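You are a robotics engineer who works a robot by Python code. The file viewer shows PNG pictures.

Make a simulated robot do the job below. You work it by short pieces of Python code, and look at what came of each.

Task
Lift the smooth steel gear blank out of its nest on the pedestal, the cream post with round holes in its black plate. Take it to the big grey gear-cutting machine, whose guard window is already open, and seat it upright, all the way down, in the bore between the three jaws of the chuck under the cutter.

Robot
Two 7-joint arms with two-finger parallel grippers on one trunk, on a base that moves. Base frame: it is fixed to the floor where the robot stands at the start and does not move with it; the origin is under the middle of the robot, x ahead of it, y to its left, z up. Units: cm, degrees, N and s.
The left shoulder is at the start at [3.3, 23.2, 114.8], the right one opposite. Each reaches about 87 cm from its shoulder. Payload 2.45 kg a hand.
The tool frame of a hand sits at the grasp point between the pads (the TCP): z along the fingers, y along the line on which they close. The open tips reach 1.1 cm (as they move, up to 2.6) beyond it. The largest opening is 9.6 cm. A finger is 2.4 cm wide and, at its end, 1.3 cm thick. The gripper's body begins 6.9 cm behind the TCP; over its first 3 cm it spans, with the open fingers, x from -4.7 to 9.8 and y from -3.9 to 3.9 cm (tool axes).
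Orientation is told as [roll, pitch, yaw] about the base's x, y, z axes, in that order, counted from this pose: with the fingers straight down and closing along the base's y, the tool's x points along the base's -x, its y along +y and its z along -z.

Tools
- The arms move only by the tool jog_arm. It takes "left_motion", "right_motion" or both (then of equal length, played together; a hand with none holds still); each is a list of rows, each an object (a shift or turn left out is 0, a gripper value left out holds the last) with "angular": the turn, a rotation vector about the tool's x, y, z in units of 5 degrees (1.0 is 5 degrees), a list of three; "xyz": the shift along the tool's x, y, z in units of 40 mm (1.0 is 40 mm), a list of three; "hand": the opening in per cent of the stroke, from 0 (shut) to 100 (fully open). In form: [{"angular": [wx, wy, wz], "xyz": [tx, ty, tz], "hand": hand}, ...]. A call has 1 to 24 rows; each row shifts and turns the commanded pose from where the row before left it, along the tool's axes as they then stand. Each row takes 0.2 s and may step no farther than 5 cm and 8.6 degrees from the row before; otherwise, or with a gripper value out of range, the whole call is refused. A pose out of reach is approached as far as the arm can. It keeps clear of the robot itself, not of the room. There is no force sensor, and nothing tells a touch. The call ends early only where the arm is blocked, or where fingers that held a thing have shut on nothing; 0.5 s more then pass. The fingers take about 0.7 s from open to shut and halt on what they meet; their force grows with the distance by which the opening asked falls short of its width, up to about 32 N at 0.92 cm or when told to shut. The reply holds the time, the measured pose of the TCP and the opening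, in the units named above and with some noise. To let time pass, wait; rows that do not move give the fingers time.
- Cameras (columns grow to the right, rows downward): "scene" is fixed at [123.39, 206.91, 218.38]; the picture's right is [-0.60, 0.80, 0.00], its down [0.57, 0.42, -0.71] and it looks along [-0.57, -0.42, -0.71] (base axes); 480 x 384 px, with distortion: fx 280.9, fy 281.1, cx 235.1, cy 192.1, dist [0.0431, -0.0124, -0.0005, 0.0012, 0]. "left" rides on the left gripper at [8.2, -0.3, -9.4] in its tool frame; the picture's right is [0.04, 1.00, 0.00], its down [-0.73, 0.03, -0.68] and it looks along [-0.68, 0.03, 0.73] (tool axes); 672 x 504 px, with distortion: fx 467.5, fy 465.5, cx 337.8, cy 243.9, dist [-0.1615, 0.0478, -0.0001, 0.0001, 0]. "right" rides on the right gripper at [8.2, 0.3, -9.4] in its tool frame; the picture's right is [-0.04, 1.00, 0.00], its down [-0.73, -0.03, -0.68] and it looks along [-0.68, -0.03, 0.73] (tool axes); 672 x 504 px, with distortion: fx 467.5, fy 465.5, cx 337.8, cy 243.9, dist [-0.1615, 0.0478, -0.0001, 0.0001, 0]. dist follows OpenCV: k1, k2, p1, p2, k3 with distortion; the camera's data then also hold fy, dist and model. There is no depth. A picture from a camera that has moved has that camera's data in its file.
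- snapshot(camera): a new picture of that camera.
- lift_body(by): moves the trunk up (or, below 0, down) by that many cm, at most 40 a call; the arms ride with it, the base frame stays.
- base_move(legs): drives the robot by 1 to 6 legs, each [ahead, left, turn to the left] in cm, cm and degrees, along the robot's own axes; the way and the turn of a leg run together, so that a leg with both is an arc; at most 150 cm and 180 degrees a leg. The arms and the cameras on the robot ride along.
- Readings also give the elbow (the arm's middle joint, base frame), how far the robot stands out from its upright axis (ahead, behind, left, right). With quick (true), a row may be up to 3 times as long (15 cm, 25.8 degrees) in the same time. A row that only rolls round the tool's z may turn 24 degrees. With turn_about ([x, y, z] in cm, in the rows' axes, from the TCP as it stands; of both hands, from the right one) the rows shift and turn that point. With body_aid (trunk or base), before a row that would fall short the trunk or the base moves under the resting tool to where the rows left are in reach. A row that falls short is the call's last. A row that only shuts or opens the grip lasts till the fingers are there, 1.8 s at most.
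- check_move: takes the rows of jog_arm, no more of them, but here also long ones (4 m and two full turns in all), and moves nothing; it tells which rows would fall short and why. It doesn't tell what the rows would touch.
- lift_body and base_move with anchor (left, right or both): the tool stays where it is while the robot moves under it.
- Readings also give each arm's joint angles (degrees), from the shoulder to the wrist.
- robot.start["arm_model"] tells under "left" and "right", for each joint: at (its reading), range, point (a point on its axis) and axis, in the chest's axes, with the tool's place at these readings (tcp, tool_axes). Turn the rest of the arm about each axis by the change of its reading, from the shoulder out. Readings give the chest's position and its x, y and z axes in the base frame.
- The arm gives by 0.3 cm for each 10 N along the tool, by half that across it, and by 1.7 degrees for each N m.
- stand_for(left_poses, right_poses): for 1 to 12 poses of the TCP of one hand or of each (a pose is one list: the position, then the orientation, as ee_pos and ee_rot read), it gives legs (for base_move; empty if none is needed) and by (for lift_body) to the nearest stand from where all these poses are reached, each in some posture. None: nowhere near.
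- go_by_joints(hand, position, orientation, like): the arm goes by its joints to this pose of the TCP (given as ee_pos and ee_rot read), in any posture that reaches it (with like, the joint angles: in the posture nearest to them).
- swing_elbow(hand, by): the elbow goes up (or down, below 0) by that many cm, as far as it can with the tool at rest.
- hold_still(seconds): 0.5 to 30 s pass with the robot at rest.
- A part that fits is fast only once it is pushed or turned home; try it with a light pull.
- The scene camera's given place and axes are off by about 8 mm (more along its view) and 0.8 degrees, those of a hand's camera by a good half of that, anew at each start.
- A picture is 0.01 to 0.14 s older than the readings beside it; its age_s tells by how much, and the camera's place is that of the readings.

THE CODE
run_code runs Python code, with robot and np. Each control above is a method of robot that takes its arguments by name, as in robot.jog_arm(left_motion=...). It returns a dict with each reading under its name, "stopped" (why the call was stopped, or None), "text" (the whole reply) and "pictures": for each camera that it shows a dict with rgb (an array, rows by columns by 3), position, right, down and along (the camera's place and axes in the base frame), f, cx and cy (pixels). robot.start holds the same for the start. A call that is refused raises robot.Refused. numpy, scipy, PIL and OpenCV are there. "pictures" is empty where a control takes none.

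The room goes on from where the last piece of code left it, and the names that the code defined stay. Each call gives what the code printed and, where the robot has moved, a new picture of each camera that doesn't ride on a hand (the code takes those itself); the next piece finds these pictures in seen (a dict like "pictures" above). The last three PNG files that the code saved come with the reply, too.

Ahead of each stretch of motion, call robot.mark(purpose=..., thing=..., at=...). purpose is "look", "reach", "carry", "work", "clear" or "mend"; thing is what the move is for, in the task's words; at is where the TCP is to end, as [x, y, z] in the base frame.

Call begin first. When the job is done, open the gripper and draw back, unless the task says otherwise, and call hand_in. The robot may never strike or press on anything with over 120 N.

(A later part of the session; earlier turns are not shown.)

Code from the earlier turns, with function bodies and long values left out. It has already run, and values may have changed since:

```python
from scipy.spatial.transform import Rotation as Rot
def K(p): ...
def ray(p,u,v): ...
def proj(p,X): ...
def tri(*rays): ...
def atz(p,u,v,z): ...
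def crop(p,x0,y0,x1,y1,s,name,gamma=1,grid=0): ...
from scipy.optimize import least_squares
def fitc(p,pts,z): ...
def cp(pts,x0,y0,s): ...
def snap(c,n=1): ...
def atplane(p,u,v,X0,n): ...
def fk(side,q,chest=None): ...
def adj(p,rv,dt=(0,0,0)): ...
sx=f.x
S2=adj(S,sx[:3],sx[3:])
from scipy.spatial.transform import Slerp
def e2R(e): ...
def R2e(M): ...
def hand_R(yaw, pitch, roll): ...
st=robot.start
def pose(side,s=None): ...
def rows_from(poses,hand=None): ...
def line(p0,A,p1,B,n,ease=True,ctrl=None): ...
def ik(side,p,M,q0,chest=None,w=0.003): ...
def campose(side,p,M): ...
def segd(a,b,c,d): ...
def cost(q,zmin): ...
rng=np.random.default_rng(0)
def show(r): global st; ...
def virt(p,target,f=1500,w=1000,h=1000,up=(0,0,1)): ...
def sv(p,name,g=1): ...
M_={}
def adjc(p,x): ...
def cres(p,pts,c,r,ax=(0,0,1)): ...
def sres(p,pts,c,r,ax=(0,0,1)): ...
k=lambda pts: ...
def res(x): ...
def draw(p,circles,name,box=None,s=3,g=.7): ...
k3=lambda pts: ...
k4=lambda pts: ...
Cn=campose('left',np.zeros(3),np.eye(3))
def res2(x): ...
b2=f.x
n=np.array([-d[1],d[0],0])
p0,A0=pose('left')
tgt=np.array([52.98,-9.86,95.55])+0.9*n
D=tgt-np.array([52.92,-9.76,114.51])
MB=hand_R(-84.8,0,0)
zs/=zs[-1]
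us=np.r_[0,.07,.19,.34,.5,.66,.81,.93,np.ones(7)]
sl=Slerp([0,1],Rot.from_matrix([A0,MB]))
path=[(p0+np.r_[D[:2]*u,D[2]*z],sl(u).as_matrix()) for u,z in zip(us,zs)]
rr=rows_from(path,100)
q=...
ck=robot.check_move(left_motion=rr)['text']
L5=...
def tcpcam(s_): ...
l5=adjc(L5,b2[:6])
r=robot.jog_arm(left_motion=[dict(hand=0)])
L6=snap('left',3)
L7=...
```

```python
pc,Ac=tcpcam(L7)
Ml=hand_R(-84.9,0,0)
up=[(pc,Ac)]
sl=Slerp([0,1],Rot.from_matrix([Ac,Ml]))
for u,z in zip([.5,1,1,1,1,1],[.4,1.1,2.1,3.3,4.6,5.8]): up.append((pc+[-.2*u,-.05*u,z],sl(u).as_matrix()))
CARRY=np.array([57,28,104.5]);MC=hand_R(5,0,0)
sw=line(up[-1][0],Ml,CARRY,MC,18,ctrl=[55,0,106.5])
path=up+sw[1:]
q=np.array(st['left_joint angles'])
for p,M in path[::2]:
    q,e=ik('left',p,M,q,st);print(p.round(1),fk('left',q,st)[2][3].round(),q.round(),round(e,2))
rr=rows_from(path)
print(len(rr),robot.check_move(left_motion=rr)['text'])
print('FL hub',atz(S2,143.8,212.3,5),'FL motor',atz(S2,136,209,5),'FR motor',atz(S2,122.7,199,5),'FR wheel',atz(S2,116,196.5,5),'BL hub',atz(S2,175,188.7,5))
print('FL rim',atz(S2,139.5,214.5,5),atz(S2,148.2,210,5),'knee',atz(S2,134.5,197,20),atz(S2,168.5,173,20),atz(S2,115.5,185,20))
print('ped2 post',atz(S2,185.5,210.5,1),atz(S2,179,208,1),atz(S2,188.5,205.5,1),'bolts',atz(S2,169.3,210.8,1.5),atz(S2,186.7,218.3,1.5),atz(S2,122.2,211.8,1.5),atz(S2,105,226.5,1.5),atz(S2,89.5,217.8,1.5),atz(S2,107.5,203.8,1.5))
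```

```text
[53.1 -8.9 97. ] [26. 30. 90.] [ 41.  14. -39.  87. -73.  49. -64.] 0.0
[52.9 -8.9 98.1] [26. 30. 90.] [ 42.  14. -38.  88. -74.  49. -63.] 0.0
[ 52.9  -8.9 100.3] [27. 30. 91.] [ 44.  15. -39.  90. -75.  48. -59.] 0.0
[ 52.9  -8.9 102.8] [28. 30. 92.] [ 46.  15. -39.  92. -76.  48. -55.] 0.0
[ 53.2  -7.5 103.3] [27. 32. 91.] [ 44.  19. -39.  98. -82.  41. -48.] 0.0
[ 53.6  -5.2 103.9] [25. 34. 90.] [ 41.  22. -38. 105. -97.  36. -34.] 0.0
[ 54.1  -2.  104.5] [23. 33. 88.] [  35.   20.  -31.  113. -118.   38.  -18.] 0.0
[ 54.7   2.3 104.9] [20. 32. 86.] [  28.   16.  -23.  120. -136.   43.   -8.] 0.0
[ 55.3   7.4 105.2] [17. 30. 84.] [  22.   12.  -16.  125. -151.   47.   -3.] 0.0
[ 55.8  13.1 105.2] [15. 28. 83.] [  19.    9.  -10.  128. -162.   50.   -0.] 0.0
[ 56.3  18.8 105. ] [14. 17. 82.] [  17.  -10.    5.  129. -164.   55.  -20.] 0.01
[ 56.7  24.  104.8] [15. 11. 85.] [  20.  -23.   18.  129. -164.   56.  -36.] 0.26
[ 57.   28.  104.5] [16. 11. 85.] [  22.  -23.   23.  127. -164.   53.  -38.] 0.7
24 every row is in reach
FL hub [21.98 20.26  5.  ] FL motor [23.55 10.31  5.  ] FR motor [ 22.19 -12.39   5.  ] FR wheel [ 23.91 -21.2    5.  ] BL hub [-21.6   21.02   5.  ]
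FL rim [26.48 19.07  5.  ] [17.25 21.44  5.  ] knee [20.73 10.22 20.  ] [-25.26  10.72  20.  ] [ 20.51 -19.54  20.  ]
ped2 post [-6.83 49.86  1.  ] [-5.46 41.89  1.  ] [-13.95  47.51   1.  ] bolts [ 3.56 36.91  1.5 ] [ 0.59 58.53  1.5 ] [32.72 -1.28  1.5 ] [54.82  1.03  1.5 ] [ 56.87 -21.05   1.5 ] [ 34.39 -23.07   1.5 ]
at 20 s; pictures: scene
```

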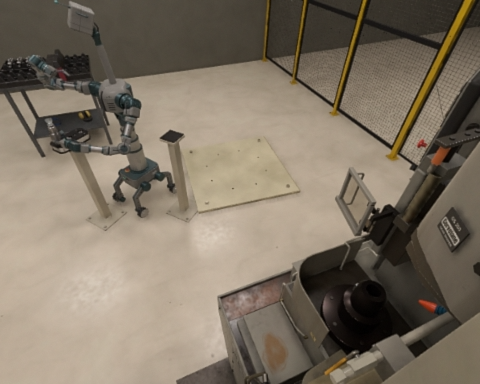

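```python
up=[(pc,Ac)]
for u,z in zip([.5,1,1,1,1,1],[.4,1.2,2.4,3.8,5.3,6.8]): up.append((pc+[-.2*u,-.05*u,z],sl(u).as_matrix()))
CARRY=np.array([55,42,105.]);MC=hand_R(5,0,0)
t=np.linspace(0,1,19)[1:];s=.25*t+.75*(3*t**2-2*t**3)
pu=up[-1][0]
sw=[(np.r_[pu[:2]+(CARRY-pu)[:2]*u,pu[2]+(105-pu[2])*min(1,[.65,.92,1][min(i,2)])],hand_R(-84.9+89.9*u,0,0)) for i,u in enumerate(s)]
path=up+sw
q=np.array(st['left_joint angles'])
for p,M in path[::2]:
    q,e=ik('left',p,M,q,st)
print(fk('left',q,st)[2][3].round(),q.round(),round(e,2))
rr=rows_from(path)
ck=robot.check_move(left_motion=rr)['text'];print(ck)
if 'every row' in ck:
    robot.mark(purpose='carry',thing='gear blank',at=CARRY.tolist())
    show(robot.jog_arm(left_motion=rr))
    L8=snap('left',3);sv(L8,'left.png',.7);R8=snap('right',3);sv(R8,'right.png')
    print(tcpcam(L8))
    V8=virt(R8,tcpcam(L8)[0],2800,1000,900);sv(V8,'a.png',.7)
```

```text
[10. 38. 85.] [  11.   24.   19.  124. -156.   45.    4.] 0.0
every row is in reach
stopped: None
clock: 26.4
left_ee_pos: [54.98, 42.17, 105.08]
left_ee_rot: [92.1, 88.9, -82.8]
left_width: 4.71
left_joint angles: [8.6, 29.1, 16.8, 125.0, -158.8, 43.7, 12.3]
left_elbow: [8.78, 40.52, 85.75]
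right_ee_pos: [27.96, -17.36, 129.99]
right_ee_rot: [47.9, -25.0, 48.4]
right_width: 9.58
right_joint angles: [99.3, 56.3, -43.3, 109.9, -24.9, 94.8, -155.5]
right_elbow: [23.85, -50.56, 119.2]
left joints allow a turn about the tool's z of: [190.0, -160.0]
trunk travel left (down, up): [-31.6, 25.0]
robot x, y, heading: [-0.18, 0.38, -0.1]
stands out: [57.7, 27.6, 48.0, 58.4]
chest position: [2.02, 0.36, 114.82]
chest axes: [[0.9976, -0.0002, -0.0689], [0.0, 1.0, -0.003], [0.0689, 0.003, 0.9976]]
(array([ 54.91060813,  42.14760153, 105.22493288]), array([[-2.44204957e-03,  8.67048523e-02,  9.96231050e-01],
       [ 1.81570246e-02, -9.96065944e-01,  8.67349908e-02],
       [ 9.99832165e-01,  1.83004028e-02,  8.58140271e-04]]))
at 26 s; pictures: scene, left.png, right.png, a.png
```

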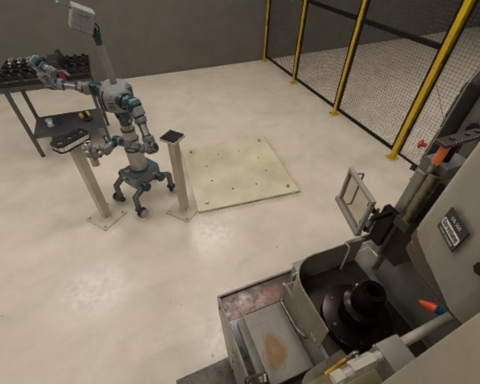

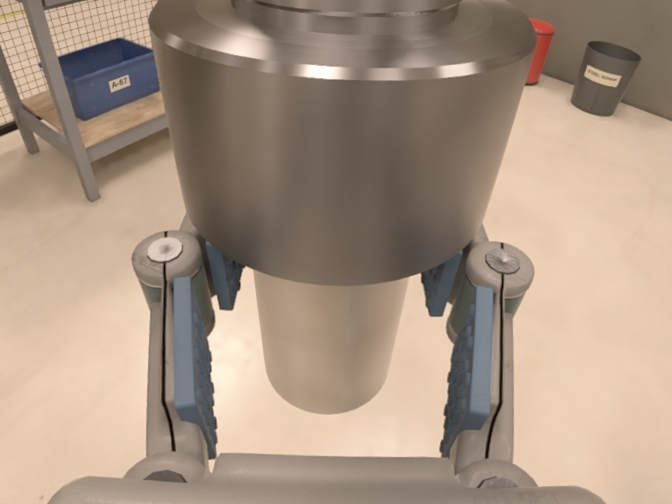

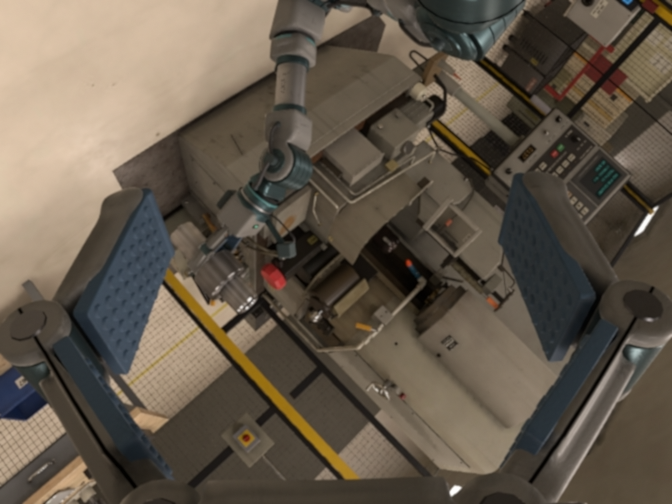

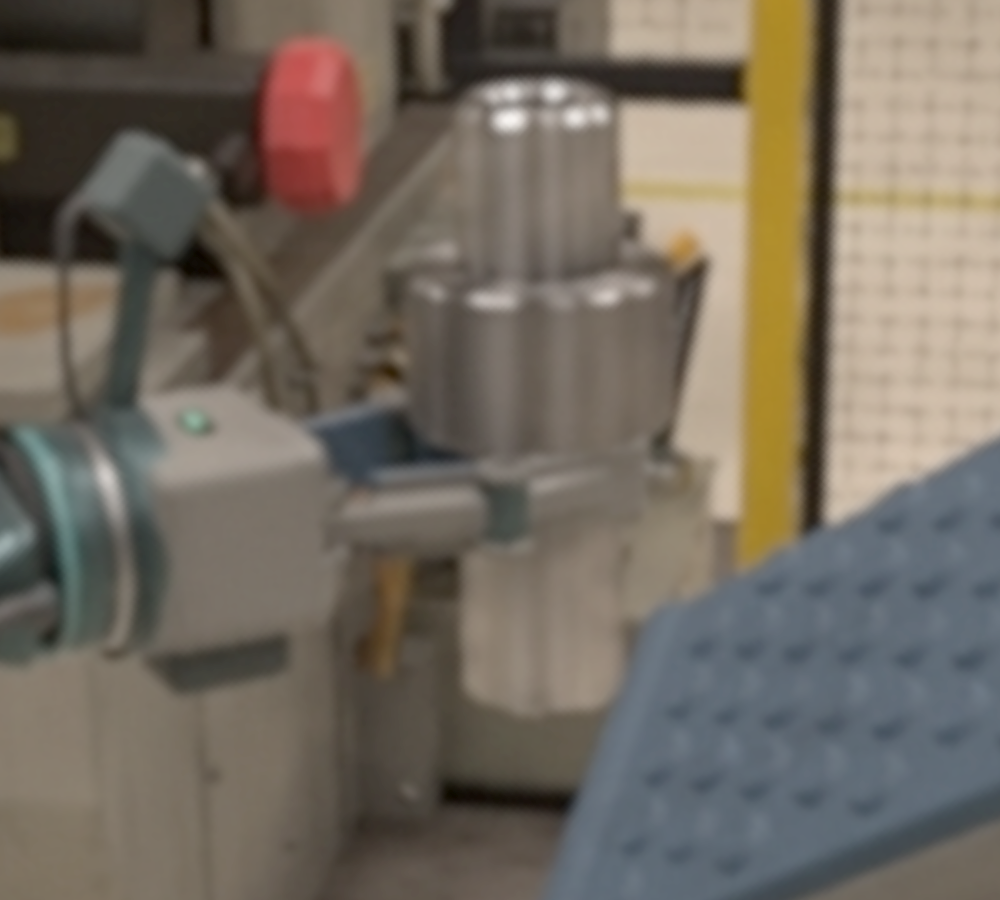

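```python
crop(L8,140,0,550,430,3,'a.png',.8,20)
from scipy.optimize import minimize
P1=np.array([[29.6,1.2],[31.6,-26.2],[60,-24],[57.3,3.8]]);P2=np.array([[7.0,34.3],[2.9,61.8],[-25,58],[-20.7,30.3]]);P3=np.array([[-12.7,62.5],[-102.7,133.6],[-176,41.5],[-85,-31.4]])
def pd(Pn,X):
    a=Pn;b=np.roll(Pn,-1,0);v=b-a
    w=X[:,None]-a[None];t=np.clip((w*v).sum(2)/(v*v).sum(1),0,1)
    d=np.linalg.norm(w-t[...,None]*v,axis=2).min(1);c=v[:,0]*w[...,1]-v[:,1]*w[...,0]
    return np.where((c>0).all(1)|(c<0).all(1),-d,d)
def integ(legs,s0=(-.18,.38,-.1),n=24):
    out=[];x,y,h=s0
    for a,l,tn in legs:
        hs=np.radians(h+tn*(np.arange(n)+.5)/n)
        xs=x+np.cumsum((a*np.cos(hs)-l*np.sin(hs))/n);ys=y+np.cumsum((a*np.sin(hs)+l*np.cos(hs))/n)
        out.append(np.c_[xs,ys,h+tn*(np.arange(n)+1)/n]);x,y,h=out[-1][-1]
    return np.vstack(out)
WH=np.array([[22,16.3],[22,-16.3],[-22,16.3],[-22,-16.3]]);WR=6.0
def wheels(T):
    h=np.radians(T[:,2]);c,s=np.cos(h),np.sin(h)
    return np.vstack([np.c_[T[:,0]+c*w[0]-s*w[1],T[:,1]+s*w[0]+c*w[1]] for w in WH])
def clear(T):
    W=wheels(T);return np.minimum(np.minimum(pd(P1,W),pd(P2,W)),pd(P3,W))-WR
goal=np.array([47,124,45.])
def rs(x,m):
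    lg=x.reshape(-1,3);T=integ(lg)
    ln=np.sqrt(lg[:,0]**2+lg[:,1]**2+(lg[:,2]*.8)**2+1e-6)
    return np.r_[np.maximum(0,m-clear(T)),(T[-1]-goal),np.sqrt(ln.sum()*.15)]
for nl in [3,4]:
    sols=[]
    for k_ in range(25):
        x0=(np.array([[15,15,30],[30,0,0],[30,0,0],[60,40,0]])[-nl:]+rng.normal(0,[12,12,35],(nl,3))).ravel()
        f=least_squares(rs,x0,args=(3,),max_nfev=60);sols.append((f.cost,f.x))
    for c,x in sorted(sols,key=lambda s:s[0])[:4]:
        T=integ(x.reshape(-1,3),n=60);print(nl,round(c,1),x.reshape(-1,3).round(1).tolist(),clear(T[8:]).min().round(1),T[59::60].round().tolist())
```

```text
3 24.8 [[-3.3, -52.4, 0.1], [97.2, -0.9, 9.5], [36.7, 173.9, 35.5]] 2.7 [[-4.0, -52.0, -0.0], [93.0, -45.0, 10.0], [47.0, 124.0, 45.0]]
3 35.8 [[-3.0, 15.2, 11.0], [84.7, -4.9, 137.8], [46.0, -47.6, -103.6]] -0.4 [[-5.0, 15.0, 11.0], [11.0, 79.0, 149.0], [47.0, 124.0, 45.0]]
3 36.5 [[-3.0, 15.3, 11.1], [80.3, -5.1, 128.7], [51.5, -37.7, -94.5]] -0.4 [[-5.0, 15.0, 11.0], [16.0, 77.0, 140.0], [47.0, 124.0, 45.0]]
3 43.0 [[-36.1, -43.7, 138.2], [74.9, -3.0, -126.9], [55.7, 90.1, 33.5]] -0.1 [[21.0, -38.0, 138.0], [40.0, 20.0, 11.0], [47.0, 124.0, 45.0]]
4 25.8 [[-3.0, 14.2, 10.9], [40.3, 2.3, 67.7], [7.3, -16.3, 3.2], [74.0, 27.2, -36.7]] 0.9 [[-5.0, 14.0, 11.0], [21.0, 43.0, 79.0], [38.0, 47.0, 82.0], [47.0, 124.0, 45.0]]
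4 29.9 [[-16.9, 0.2, 66.5], [19.4, -25.1, -0.2], [31.8, 1.9, -53.7], [56.6, 88.8, 32.2]] 0.3 [[-14.0, -8.0, 66.0], [17.0, -1.0, 66.0], [40.0, 20.0, 13.0], [47.0, 124.0, 45.0]]
4 33.2 [[-3.0, 15.3, 11.0], [68.4, -3.7, 117.3], [23.0, -22.6, -41.6], [32.2, -1.6, -41.6]] 0.0 [[-5.0, 15.0, 11.0], [18.0, 68.0, 128.0], [33.0, 96.0, 87.0], [47.0, 124.0, 45.0]]
4 33.3 [[-3.0, 15.2, 10.9], [74.9, -3.9, 128.5], [16.4, -26.7, -47.1], [30.8, -6.1, -47.1]] -0.0 [[-5.0, 15.0, 11.0], [14.0, 73.0, 139.0], [30.0, 98.0, 92.0], [47.0, 124.0, 45.0]]
at 26 s; pictures: a.png
```

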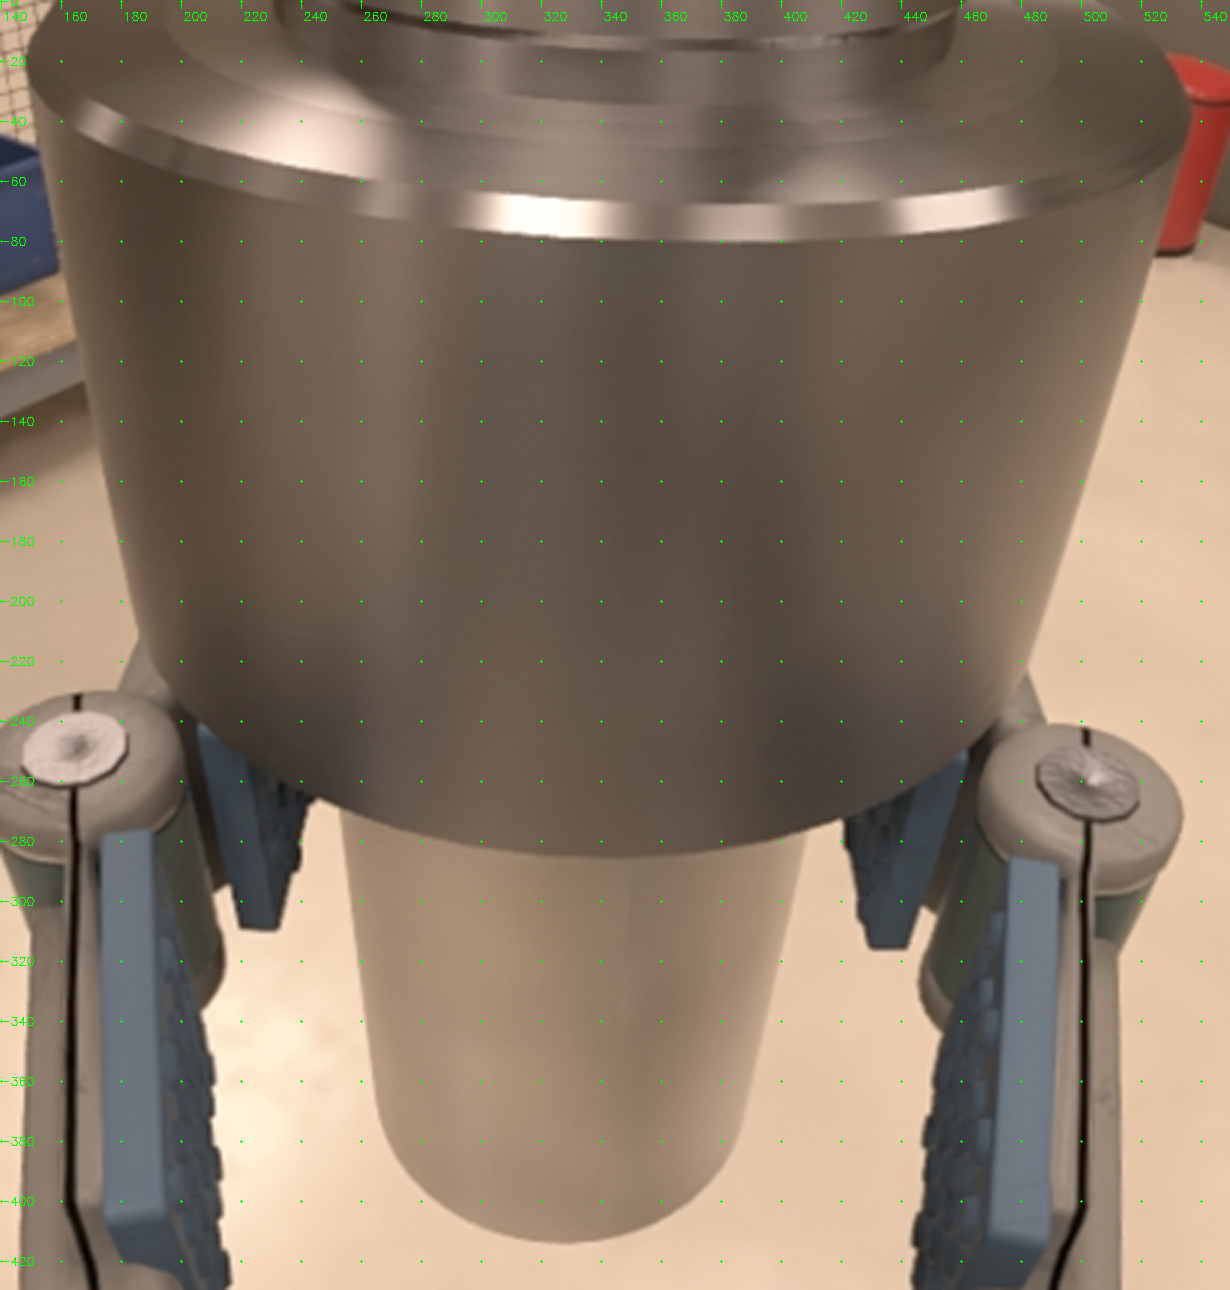

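```python
WH=np.array([[22,18.2],[22,-18.2],[-22,18.2],[-22,-18.2]]);WR=4.2
l8=adjc(L8,b2[:6])
print('bench legs',atz(l8,93,198,0),atz(l8,33,152,0),'bins',atz(l8,535,85,0),atz(l8,592,112,0))
for nl,x00 in [(3,[[-3,14,11],[45,0,70],[70,10,-36]]),(4,[[-3,14,11],[40,2,68],[7,-16,3],[74,27,-37]]),(5,[[-3,14,5],[15,4,25],[25,-2,43],[7,-16,3],[74,27,-37]])]:
    sols=[]
    for k_ in range(14):
        x0=(np.array(x00)+rng.normal(0,[4,4,10],(nl,3))*(k_>0)).ravel()
        f=least_squares(rs,x0,args=(5.5,),max_nfev=150);sols.append((f.cost,f.x))
    for c,x in sorted(sols,key=lambda s:s[0])[:3]:
        T=integ(x.reshape(-1,3),n=60);print(nl,round(c,1),x.reshape(-1,3).round(1).tolist(),clear(T[30:]).min().round(1),T[59::60].round().tolist())
k8=lambda pts:cp(pts,140,0,3)
bt=k8([(30,85),(100,143),(250,196),(420,226),(560,238),(740,242),(900,234),(1020,217),(1120,185),(1185,135)])
bb=k8([(155,672),(215,735),(320,797),(460,842),(600,857),(740,848),(850,817),(950,762),(1012,700)])
be=k8([(382,1135),(410,1182),(470,1223),(560,1243),(650,1228),(710,1188),(738,1140)])
ls=k8([(342,820),(360,980),(374,1090),(805,840),(776,980),(750,1100)])
cs_=k8([(50,200),(90,420),(132,610),(1150,270),(1100,440),(1040,640)])
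cn=adjc(Cn,b2[:6])
def rb_(x):
    ax=np.array([1,x[2],x[3]]);c=lambda h:np.array([0,x[0],x[1]])+h*ax
    return np.r_[cres(cn,bt,c(x[4]),3.88,ax),cres(cn,bb,c(x[5]),3.88,ax),cres(cn,be,c(x[6]),x[7],ax),sres(cn,ls,c(-3),x[7],ax),sres(cn,cs_,c(3),3.88,ax),(x[7]-2.385)/.01]
f=least_squares(rb_,[0,.9,0,0,5.5,1.3,-7,2.39]);print(f.x.round(3),np.sqrt(np.mean(f.fun**2)));hb=f.x
```

```text
bench legs [181.35 145.55   0.  ] [210.62 192.1    0.  ] bins [345.13 -69.86   0.  ] [314.01 -99.07   0.  ]
3 116.5 [[-3.7, 13.1, 10.7], [96.4, -5.1, 143.0], [37.5, -51.2, -108.6]] -1.8 [[-5.0, 13.0, 11.0], [9.0, 85.0, 154.0], [47.0, 124.0, 45.0]]
3 116.5 [[-3.7, 13.1, 10.7], [96.4, -5.1, 143.0], [37.5, -51.2, -108.6]] -1.8 [[-5.0, 13.0, 11.0], [9.0, 85.0, 154.0], [47.0, 124.0, 45.0]]
3 116.5 [[-3.7, 13.1, 10.7], [96.4, -5.1, 143.0], [37.5, -51.2, -108.6]] -1.8 [[-5.0, 13.0, 11.0], [9.0, 85.0, 154.0], [47.0, 124.0, 45.0]]
4 115.7 [[-3.9, 11.9, 10.3], [37.1, 4.5, 59.1], [9.6, -23.4, 8.0], [75.3, 38.6, -32.3]] -0.3 [[-5.0, 12.0, 10.0], [19.0, 38.0, 69.0], [45.0, 40.0, 77.0], [47.0, 124.0, 45.0]]
4 115.7 [[-3.9, 11.9, 10.3], [37.1, 4.5, 59.1], [9.6, -23.4, 8.0], [75.3, 38.6, -32.3]] -0.3 [[-5.0, 12.0, 10.0], [19.0, 38.0, 69.0], [45.0, 40.0, 77.0], [47.0, 124.0, 45.0]]
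4 115.7 [[-3.9, 11.9, 10.3], [37.1, 4.5, 59.1], [9.6, -23.4, 8.0], [75.3, 38.6, -32.3]] -0.3 [[-5.0, 12.0, 10.0], [19.0, 38.0, 69.0], [45.0, 40.0, 77.0], [47.0, 124.0, 45.0]]
5 90.1 [[-18.9, -42.7, -56.6], [16.6, 55.9, 73.2], [75.7, -9.7, 123.0], [16.1, -24.8, -48.0], [28.3, -5.0, -46.6]] -0.3 [[-36.0, -27.0, -57.0], [-3.0, 17.0, 17.0], [17.0, 76.0, 140.0], [32.0, 100.0, 92.0], [47.0, 124.0, 45.0]]
5 95.0 [[-17.1, -32.7, -57.2], [14.5, 44.3, 74.7], [36.6, 0.6, 56.3], [4.5, -21.7, 8.6], [77.9, 34.5, -37.2]] 2.0 [[-30.0, -19.0, -57.0], [-3.0, 15.0, 17.0], [21.0, 40.0, 74.0], [43.0, 40.0, 82.0], [47.0, 124.0, 45.0]]
5 95.1 [[-17.2, -33.3, -57.3], [14.5, 45.1, 74.8], [38.2, 0.2, 58.7], [1.7, -21.8, 8.7], [79.1, 33.3, -39.8]] 2.0 [[-30.0, -20.0, -57.0], [-3.0, 15.0, 17.0], [22.0, 42.0, 76.0], [44.0, 40.0, 85.0], [47.0, 124.0, 45.0]]
[ 1.300e-02  8.110e-01 -1.000e-03  3.000e-03  5.322e+00  1.113e+00
 -7.250e+00  2.382e+00] 0.5307499698323199
at 26 s; pictures: none, as the robot has not moved
```

```python
from scipy import ndimage as ndi
gx=np.arange(-25,75,1.);gy=np.arange(-20,90,1.);gh=np.arange(-30,120,2.)
mx=np.arange(-70,120,.5);my=np.arange(-60,170,.5);MM=np.stack(np.meshgrid(mx,my,indexing='ij'),-1).reshape(-1,2)
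DM=(np.minimum(np.minimum(pd(P1,MM),pd(P2,MM)),pd(P3,MM))-WR).reshape(len(mx),len(my))
def clr(T):
    W=wheels(T);return ndi.map_coordinates(DM,[(W[:,0]+70)*2,(W[:,1]+60)*2],order=1,mode='nearest').reshape(4,-1).min(0)
T=np.stack(np.meshgrid(gx,gy,gh,indexing='ij'),-1);CL=clr(T.reshape(-1,3)).reshape(T.shape[:3])
for m in np.arange(1,8,.5):
    lab,_=ndi.label(CL>m,np.ones((3,3,3)));print(m,lab[22,22,15]==lab[75,105,37] and lab[22,22,15]>0,end='; ')
from scipy.optimize import differential_evolution
def obj(x):
    lg=x.reshape(-1,3);T=integ(lg,n=50);ln=np.sqrt(lg[:,0]**2+lg[:,1]**2+(lg[:,2]*.6)**2).sum()
    e=T[-1];rest=np.linspace(e,goal,60)
    return -min(clr(np.vstack([T,rest])).min(),4.5)+.02*(ln+np.linalg.norm((e-goal)*[1,1,.6]))
for bd in [[(-12,5),(0,25),(-10,25),(10,60),(-15,15),(20,100),(-10,40),(-40,10),(-40,40)],[(-12,5),(0,25),(-10,25),(0,30),(-10,15),(-10,40),(0,40),(-15,15),(0,80),(-10,40),(-40,10),(-40,40)]]:
    f=differential_evolution(obj,bd,seed=1,maxiter=150,popsize=12,tol=1e-4,polish=False)
    T=integ(f.x.reshape(-1,3),n=100);print('\n',f.x.reshape(-1,3).round(1).tolist(),clr(T).min().round(1),T[99::100].round().tolist())
```

```text
1.0 True; 1.5 True; 2.0 True; 2.5 True; 3.0 True; 3.5 True; 4.0 False; 4.5 False; 5.0 False; 5.5 False; 6.0 False; 6.5 False; 7.0 False; 7.5 False; 
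 [[-1.2, 16.0, 14.9], [28.4, 0.2, 50.7], [19.9, -12.5, 17.3]] 2.6 [[-3.0, 16.0, 15.0], [17.0, 34.0, 65.0], [35.0, 50.0, 83.0]]

 [[-1.5, 16.5, 13.6], [10.1, 0.7, 22.3], [22.5, -1.8, 32.4], [16.5, -15.8, 14.1]] 3.0 [[-4.0, 17.0, 14.0], [5.0, 21.0, 36.0], [20.0, 38.0, 68.0], [40.0, 50.0, 82.0]]
at 26 s; pictures: none, as the robot has not moved
```

```python
def leg_to(s,g):
    th=np.radians(g[2]-s[2]);h=np.radians(s[2])+th/2;d=np.array(g[:2])-np.array(s[:2])
    k_=1 if abs(th)<1e-6 else th/2/np.sin(th/2)
    return [float(k_*(d[0]*np.cos(h)+d[1]*np.sin(h))),float(k_*(-d[0]*np.sin(h)+d[1]*np.cos(h))),float(g[2]-s[2])]
goal=np.array([48,128,45.]);s0=st['robot x, y, heading']
w1=[-8,-64,0];w2=[93,-62,0];arc=np.array(leg_to(w2,goal))
legs=[leg_to(s0,w1),leg_to(w1,w2),(arc*.72).tolist()]
T=integ(legs+[arc*.28],s0,n=40);print(np.round(legs,1),clear(T[10:]).min().round(1),T[39::40].round())
robot.mark(purpose='carry',thing='gear blank',at=[57.2,196.6,122.5])
r=robot.lift_body(by=17.5);print(r['stopped'],r['left_ee_pos'],r['left_ee_rot'],r['left_elbow'],r['left_width'])
if r['stopped'] is None and r['left_width']>4.5 and r['left_elbow'][2]>101:
    show(robot.base_move(legs=legs))
    L9=snap('left',2);sv(L9,'left.png',.7);R9=snap('right',3);sv(R9,'right.png')
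```

```text
[[-7.800e+00 -6.440e+01  1.000e-01]
 [ 1.010e+02  2.000e+00  0.000e+00]
 [ 2.300e+01  1.424e+02  3.240e+01]] 5.7 [[ -8. -64.   0.]
 [ 93. -62.   0.]
 [ 76.  79.  32.]
 [ 48. 128.  45.]]
None [55.01, 42.13, 122.21] [87.0, 89.0, -87.9] [11.7, 33.44, 100.87] 4.71
at 29 s; pictures: scene
```

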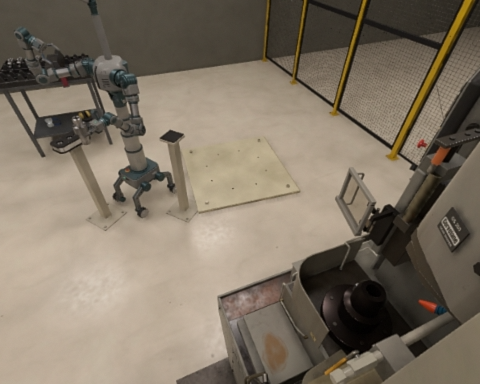

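```python
robot.mark(purpose='carry',thing='gear blank',at=[57.2,196.6,122.2])
show(robot.base_move(legs=legs))
L9=snap('left',2);sv(L9,'left.png',.7);R9=snap('right',3);sv(R9,'right.png')
S9=adj(snap('scene',3),sx[:3],sx[3:])
x,y,hd=st['robot x, y, heading']
draw(S9,[([*w,0],4) for w in wheels(np.array([[x,y,hd]]))]+[(tcpcam(L9)[0]+[0,0,10.3],2.4)]+[([*w,0],4) for w in wheels(goal[None])],'a.png',(0,100,400,384),3,.9)
```

```text
stopped: None
clock: 44.8
left_ee_pos: [95.64, 144.81, 122.36]
left_ee_rot: [89.7, 89.0, -52.6]
left_width: 4.71
left_joint angles: [11.9, 15.3, 22.5, 122.9, -153.0, 49.3, -7.6]
left_elbow: [63.68, 113.93, 101.21]
right_ee_pos: [105.14, 80.27, 147.43]
right_ee_rot: [47.9, -25.0, 81.2]
right_width: 9.58
right_joint angles: [78.8, 30.8, -9.6, 108.1, -39.5, 111.9, -131.2]
right_elbow: [120.93, 62.83, 129.49]
trunk travel left (down, up): [-49.2, 7.5]
robot x, y, heading: [72.14, 79.14, 32.7]
stands out: [57.7, 31.3, 46.4, 47.4]
chest position: [72.62, 80.35, 132.44]
chest axes: [[0.8405, 0.5417, -0.0091], [-0.5417, 0.8406, -0.0033], [0.0058, 0.0077, 1.0]]
at 45 s; pictures: scene, left.png, right.png, a.png
```

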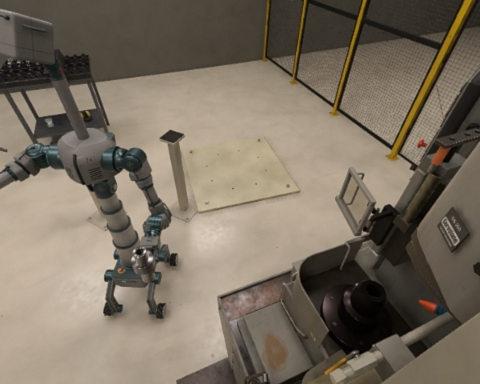

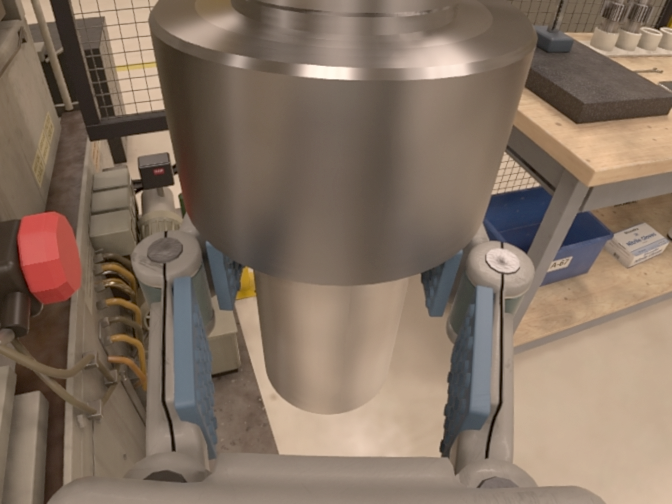

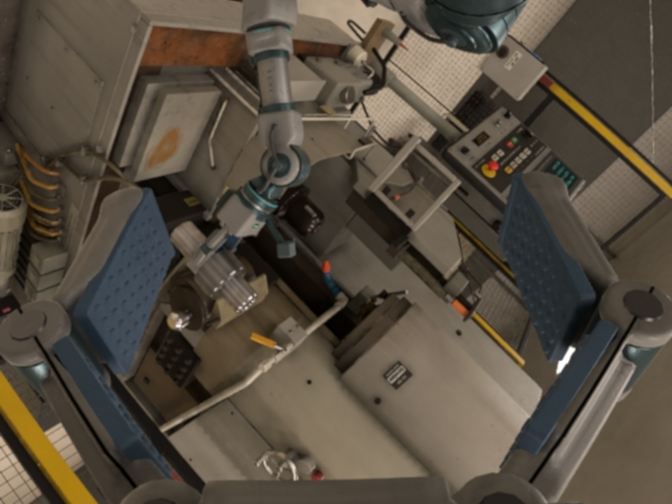

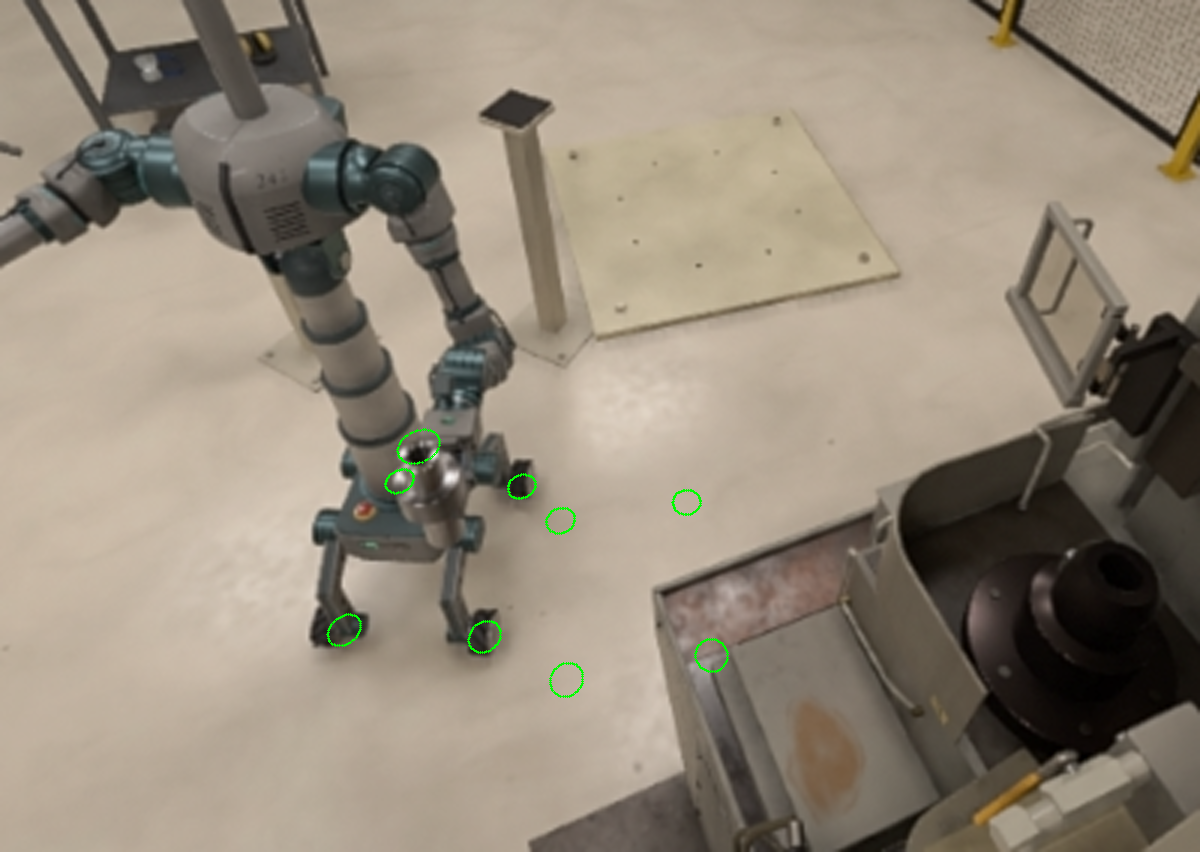

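```python
V9=virt(R9,[46.8,219.8,105],900,1100,1000);sv(V9,'a.png',.7)
V10=virt(R9,[46.8,219.8,120],2400,1100,1000);sv(V10,'b.png',.55)
print(proj(V10,[[46.8,219.8,110.2],M_['nozzle'],M_['winBR'],M_['tail']]).round(),proj(V9,[M_['tray']]).round())
```

```text
[[550. 638.]
 [628. 489.]
 [205. 595.]
 [392. 253.]] [[495. 993.]]
at 45 s; pictures: a.png, b.png
```

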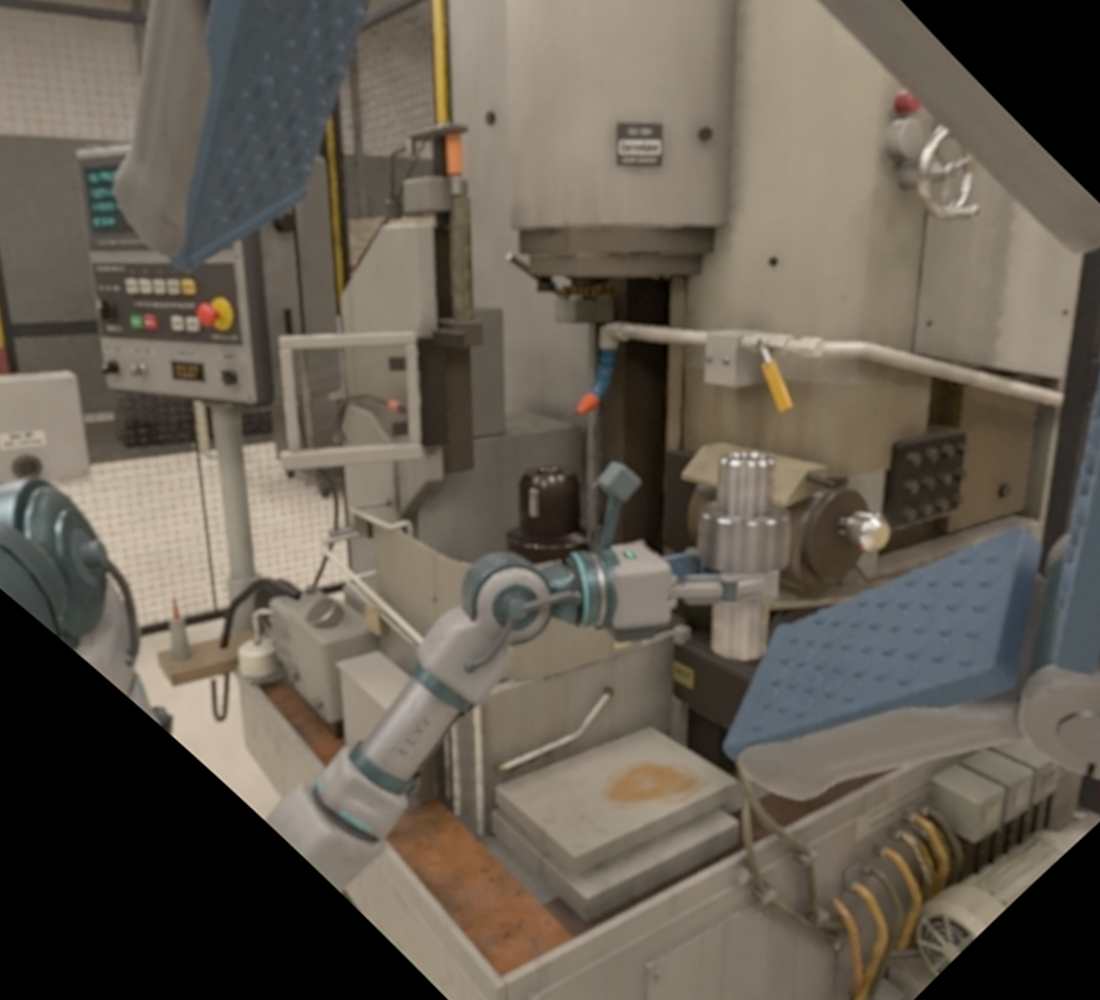

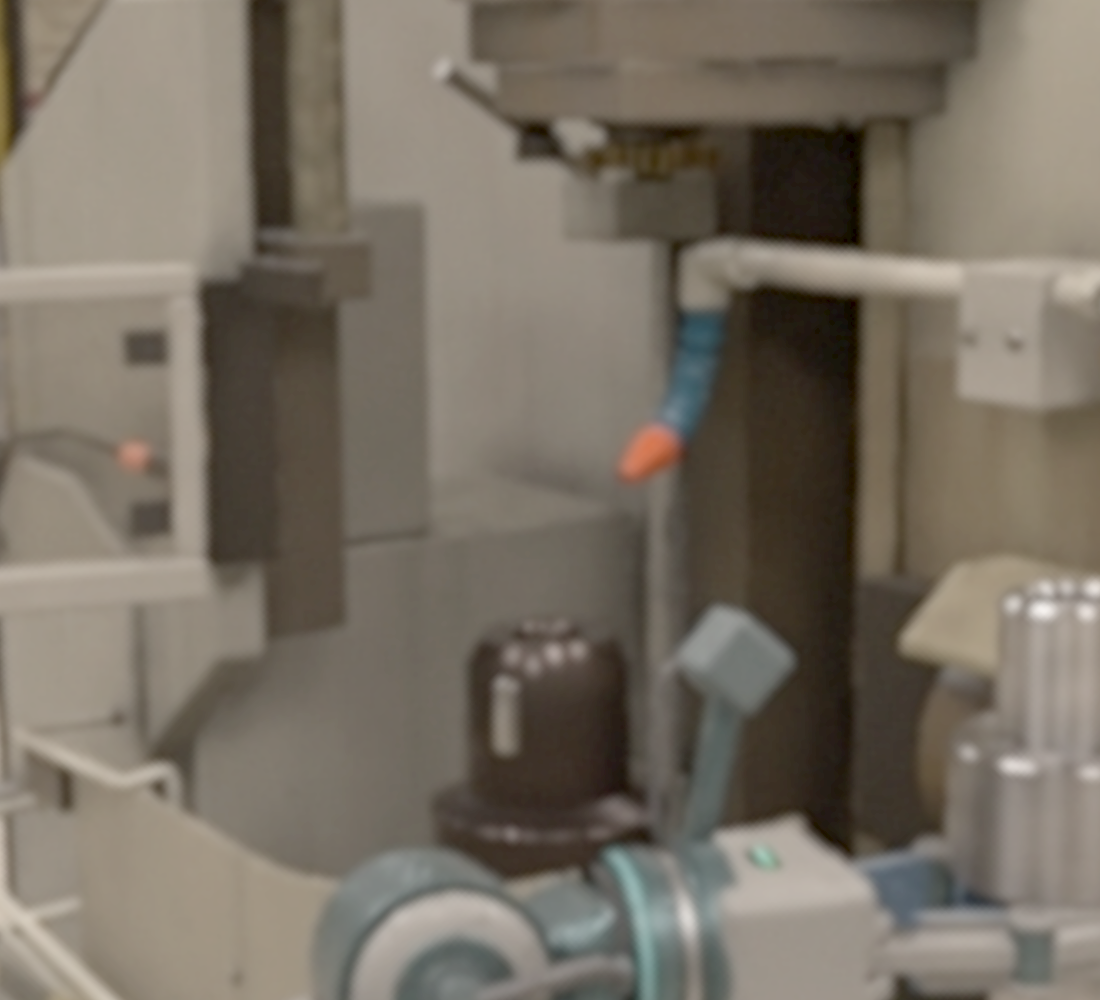

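```python
lg=leg_to(st['robot x, y, heading'],[48,128.5,45]);print(lg)
robot.mark(purpose='carry',thing='gear blank',at=[57.3,197,122.3])
show(robot.base_move(legs=[lg]))
L10=snap('left',4);sv(L10,'left.png',.6);R10=snap('right',4)
V11=virt(R10,[46.8,219.8,115],1800,1100,1000);sv(V11,'b.png',.55)
print(tcpcam(L10))
```

```text
[12.186097577890704, 53.68677608960394, 12.299999999999997]
stopped: None
clock: 48.6
left_ee_pos: [56.5, 197.54, 122.2]
left_ee_rot: [77.6, 88.7, -52.0]
left_width: 4.71
left_joint angles: [11.8, 15.3, 22.6, 122.7, -152.9, 49.3, -7.5]
left_elbow: [32.12, 160.05, 100.93]
right_ee_pos: [79.88, 136.66, 147.53]
right_ee_rot: [47.8, -24.9, 93.7]
right_width: 9.58
right_joint angles: [78.9, 30.7, -9.7, 108.1, -39.6, 111.9, -131.1]
right_elbow: [98.78, 122.99, 129.71]
trunk travel left (down, up): [-49.2, 7.5]
robot x, y, heading: [47.86, 128.89, 45.1]
stands out: [57.7, 30.4, 46.5, 47.4]
chest position: [48.21, 129.76, 132.4]
chest axes: [[0.7043, 0.7098, -0.0092], [-0.7099, 0.7043, -0.0036], [0.0039, 0.0091, 1.0]]
(array([ 56.48212769, 197.50402821, 122.36812197]), array([[-0.01218148,  0.76957238,  0.63844339],
       [ 0.01697751, -0.63823954,  0.7696506 ],
       [ 0.99978166,  0.02021467, -0.00529072]]))
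at 49 s; pictures: scene, left.png, b.png
```

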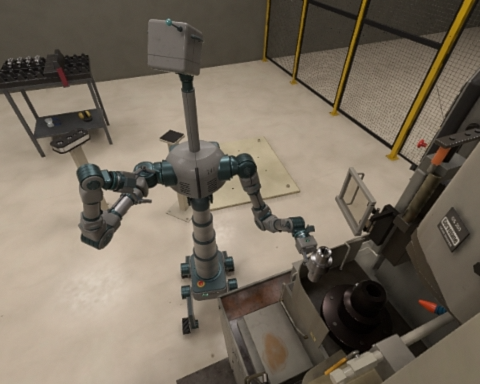

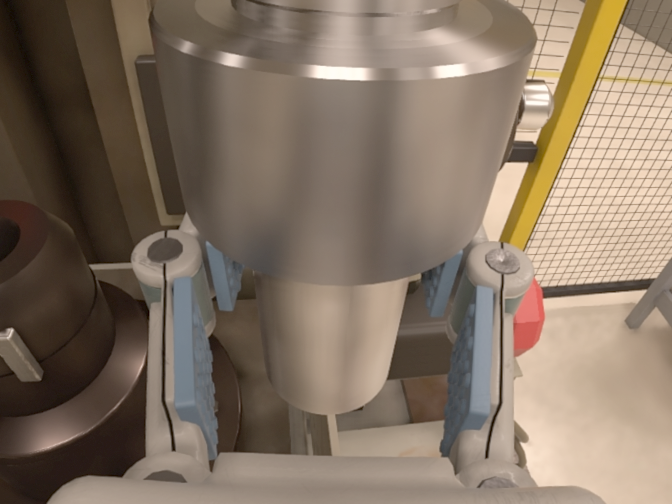

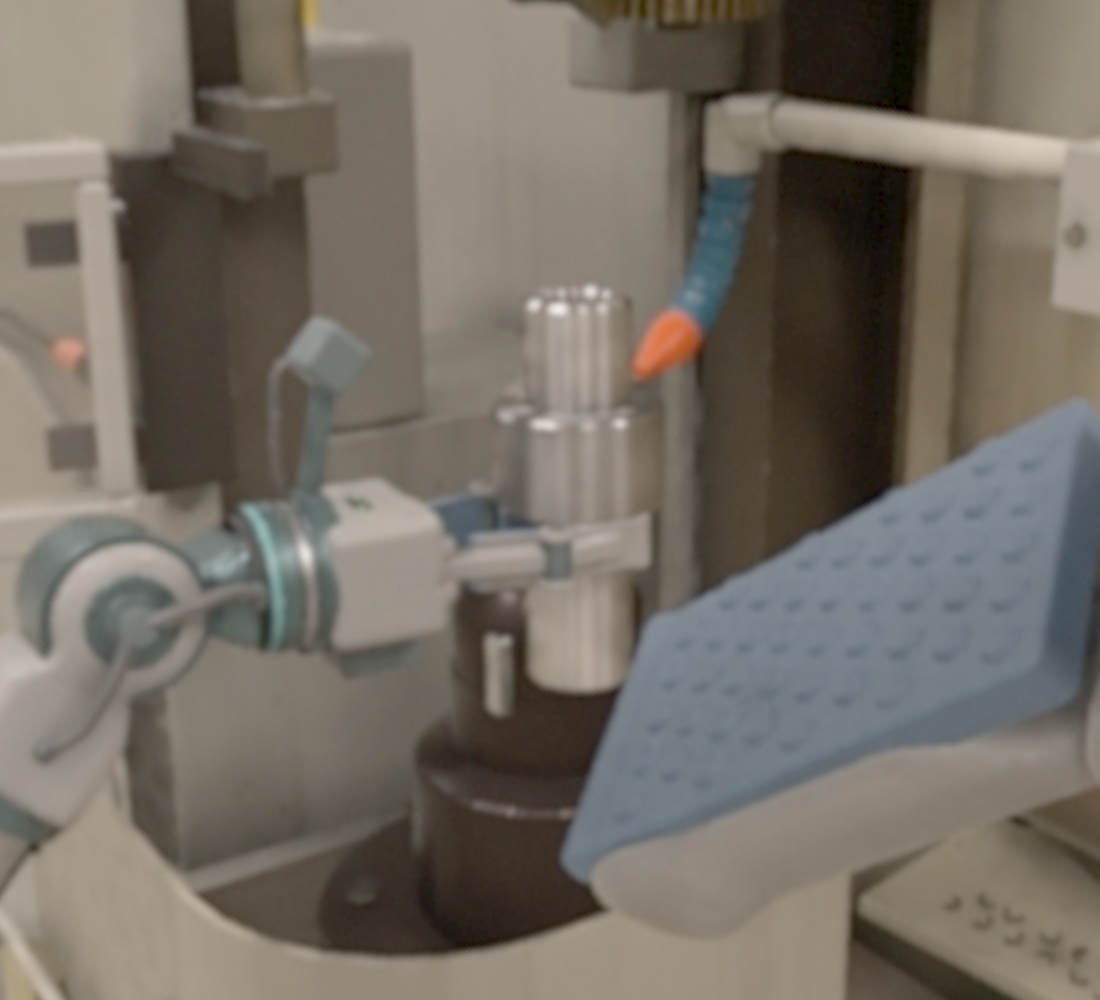

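```python
C=np.array([46.8,219.8,110.2])
l10=adjc(L10,b2[:6]);r10=adjc(R10,b2[6:12])
draw(l10,[(C,2.6),(C,4.1),(C-[0,0,2.5],5.1)],'a.png',(0,170,150,440),4,.5)
S10=adj(snap('scene',4),sx[:3],sx[3:]);pc,Ac=tcpcam(L10)
draw(S10,[(C,2.6),(C,4.1),(pc+Ac@[10.0,0,.84],2.38)],'b.png',(290,220,400,340),9,.5)
draw(virt(r10,[46.8,219.8,115],2400,800,1000),[(C,2.6),(C-[0,0,2.5],5.1),(pc+Ac@[10.0,0,.84],2.38),(pc+Ac@[-7.25,0,.8],2.38)],'c.png',None,1,.5)
```

```text
at 49 s; pictures: a.png, b.png, c.png
```

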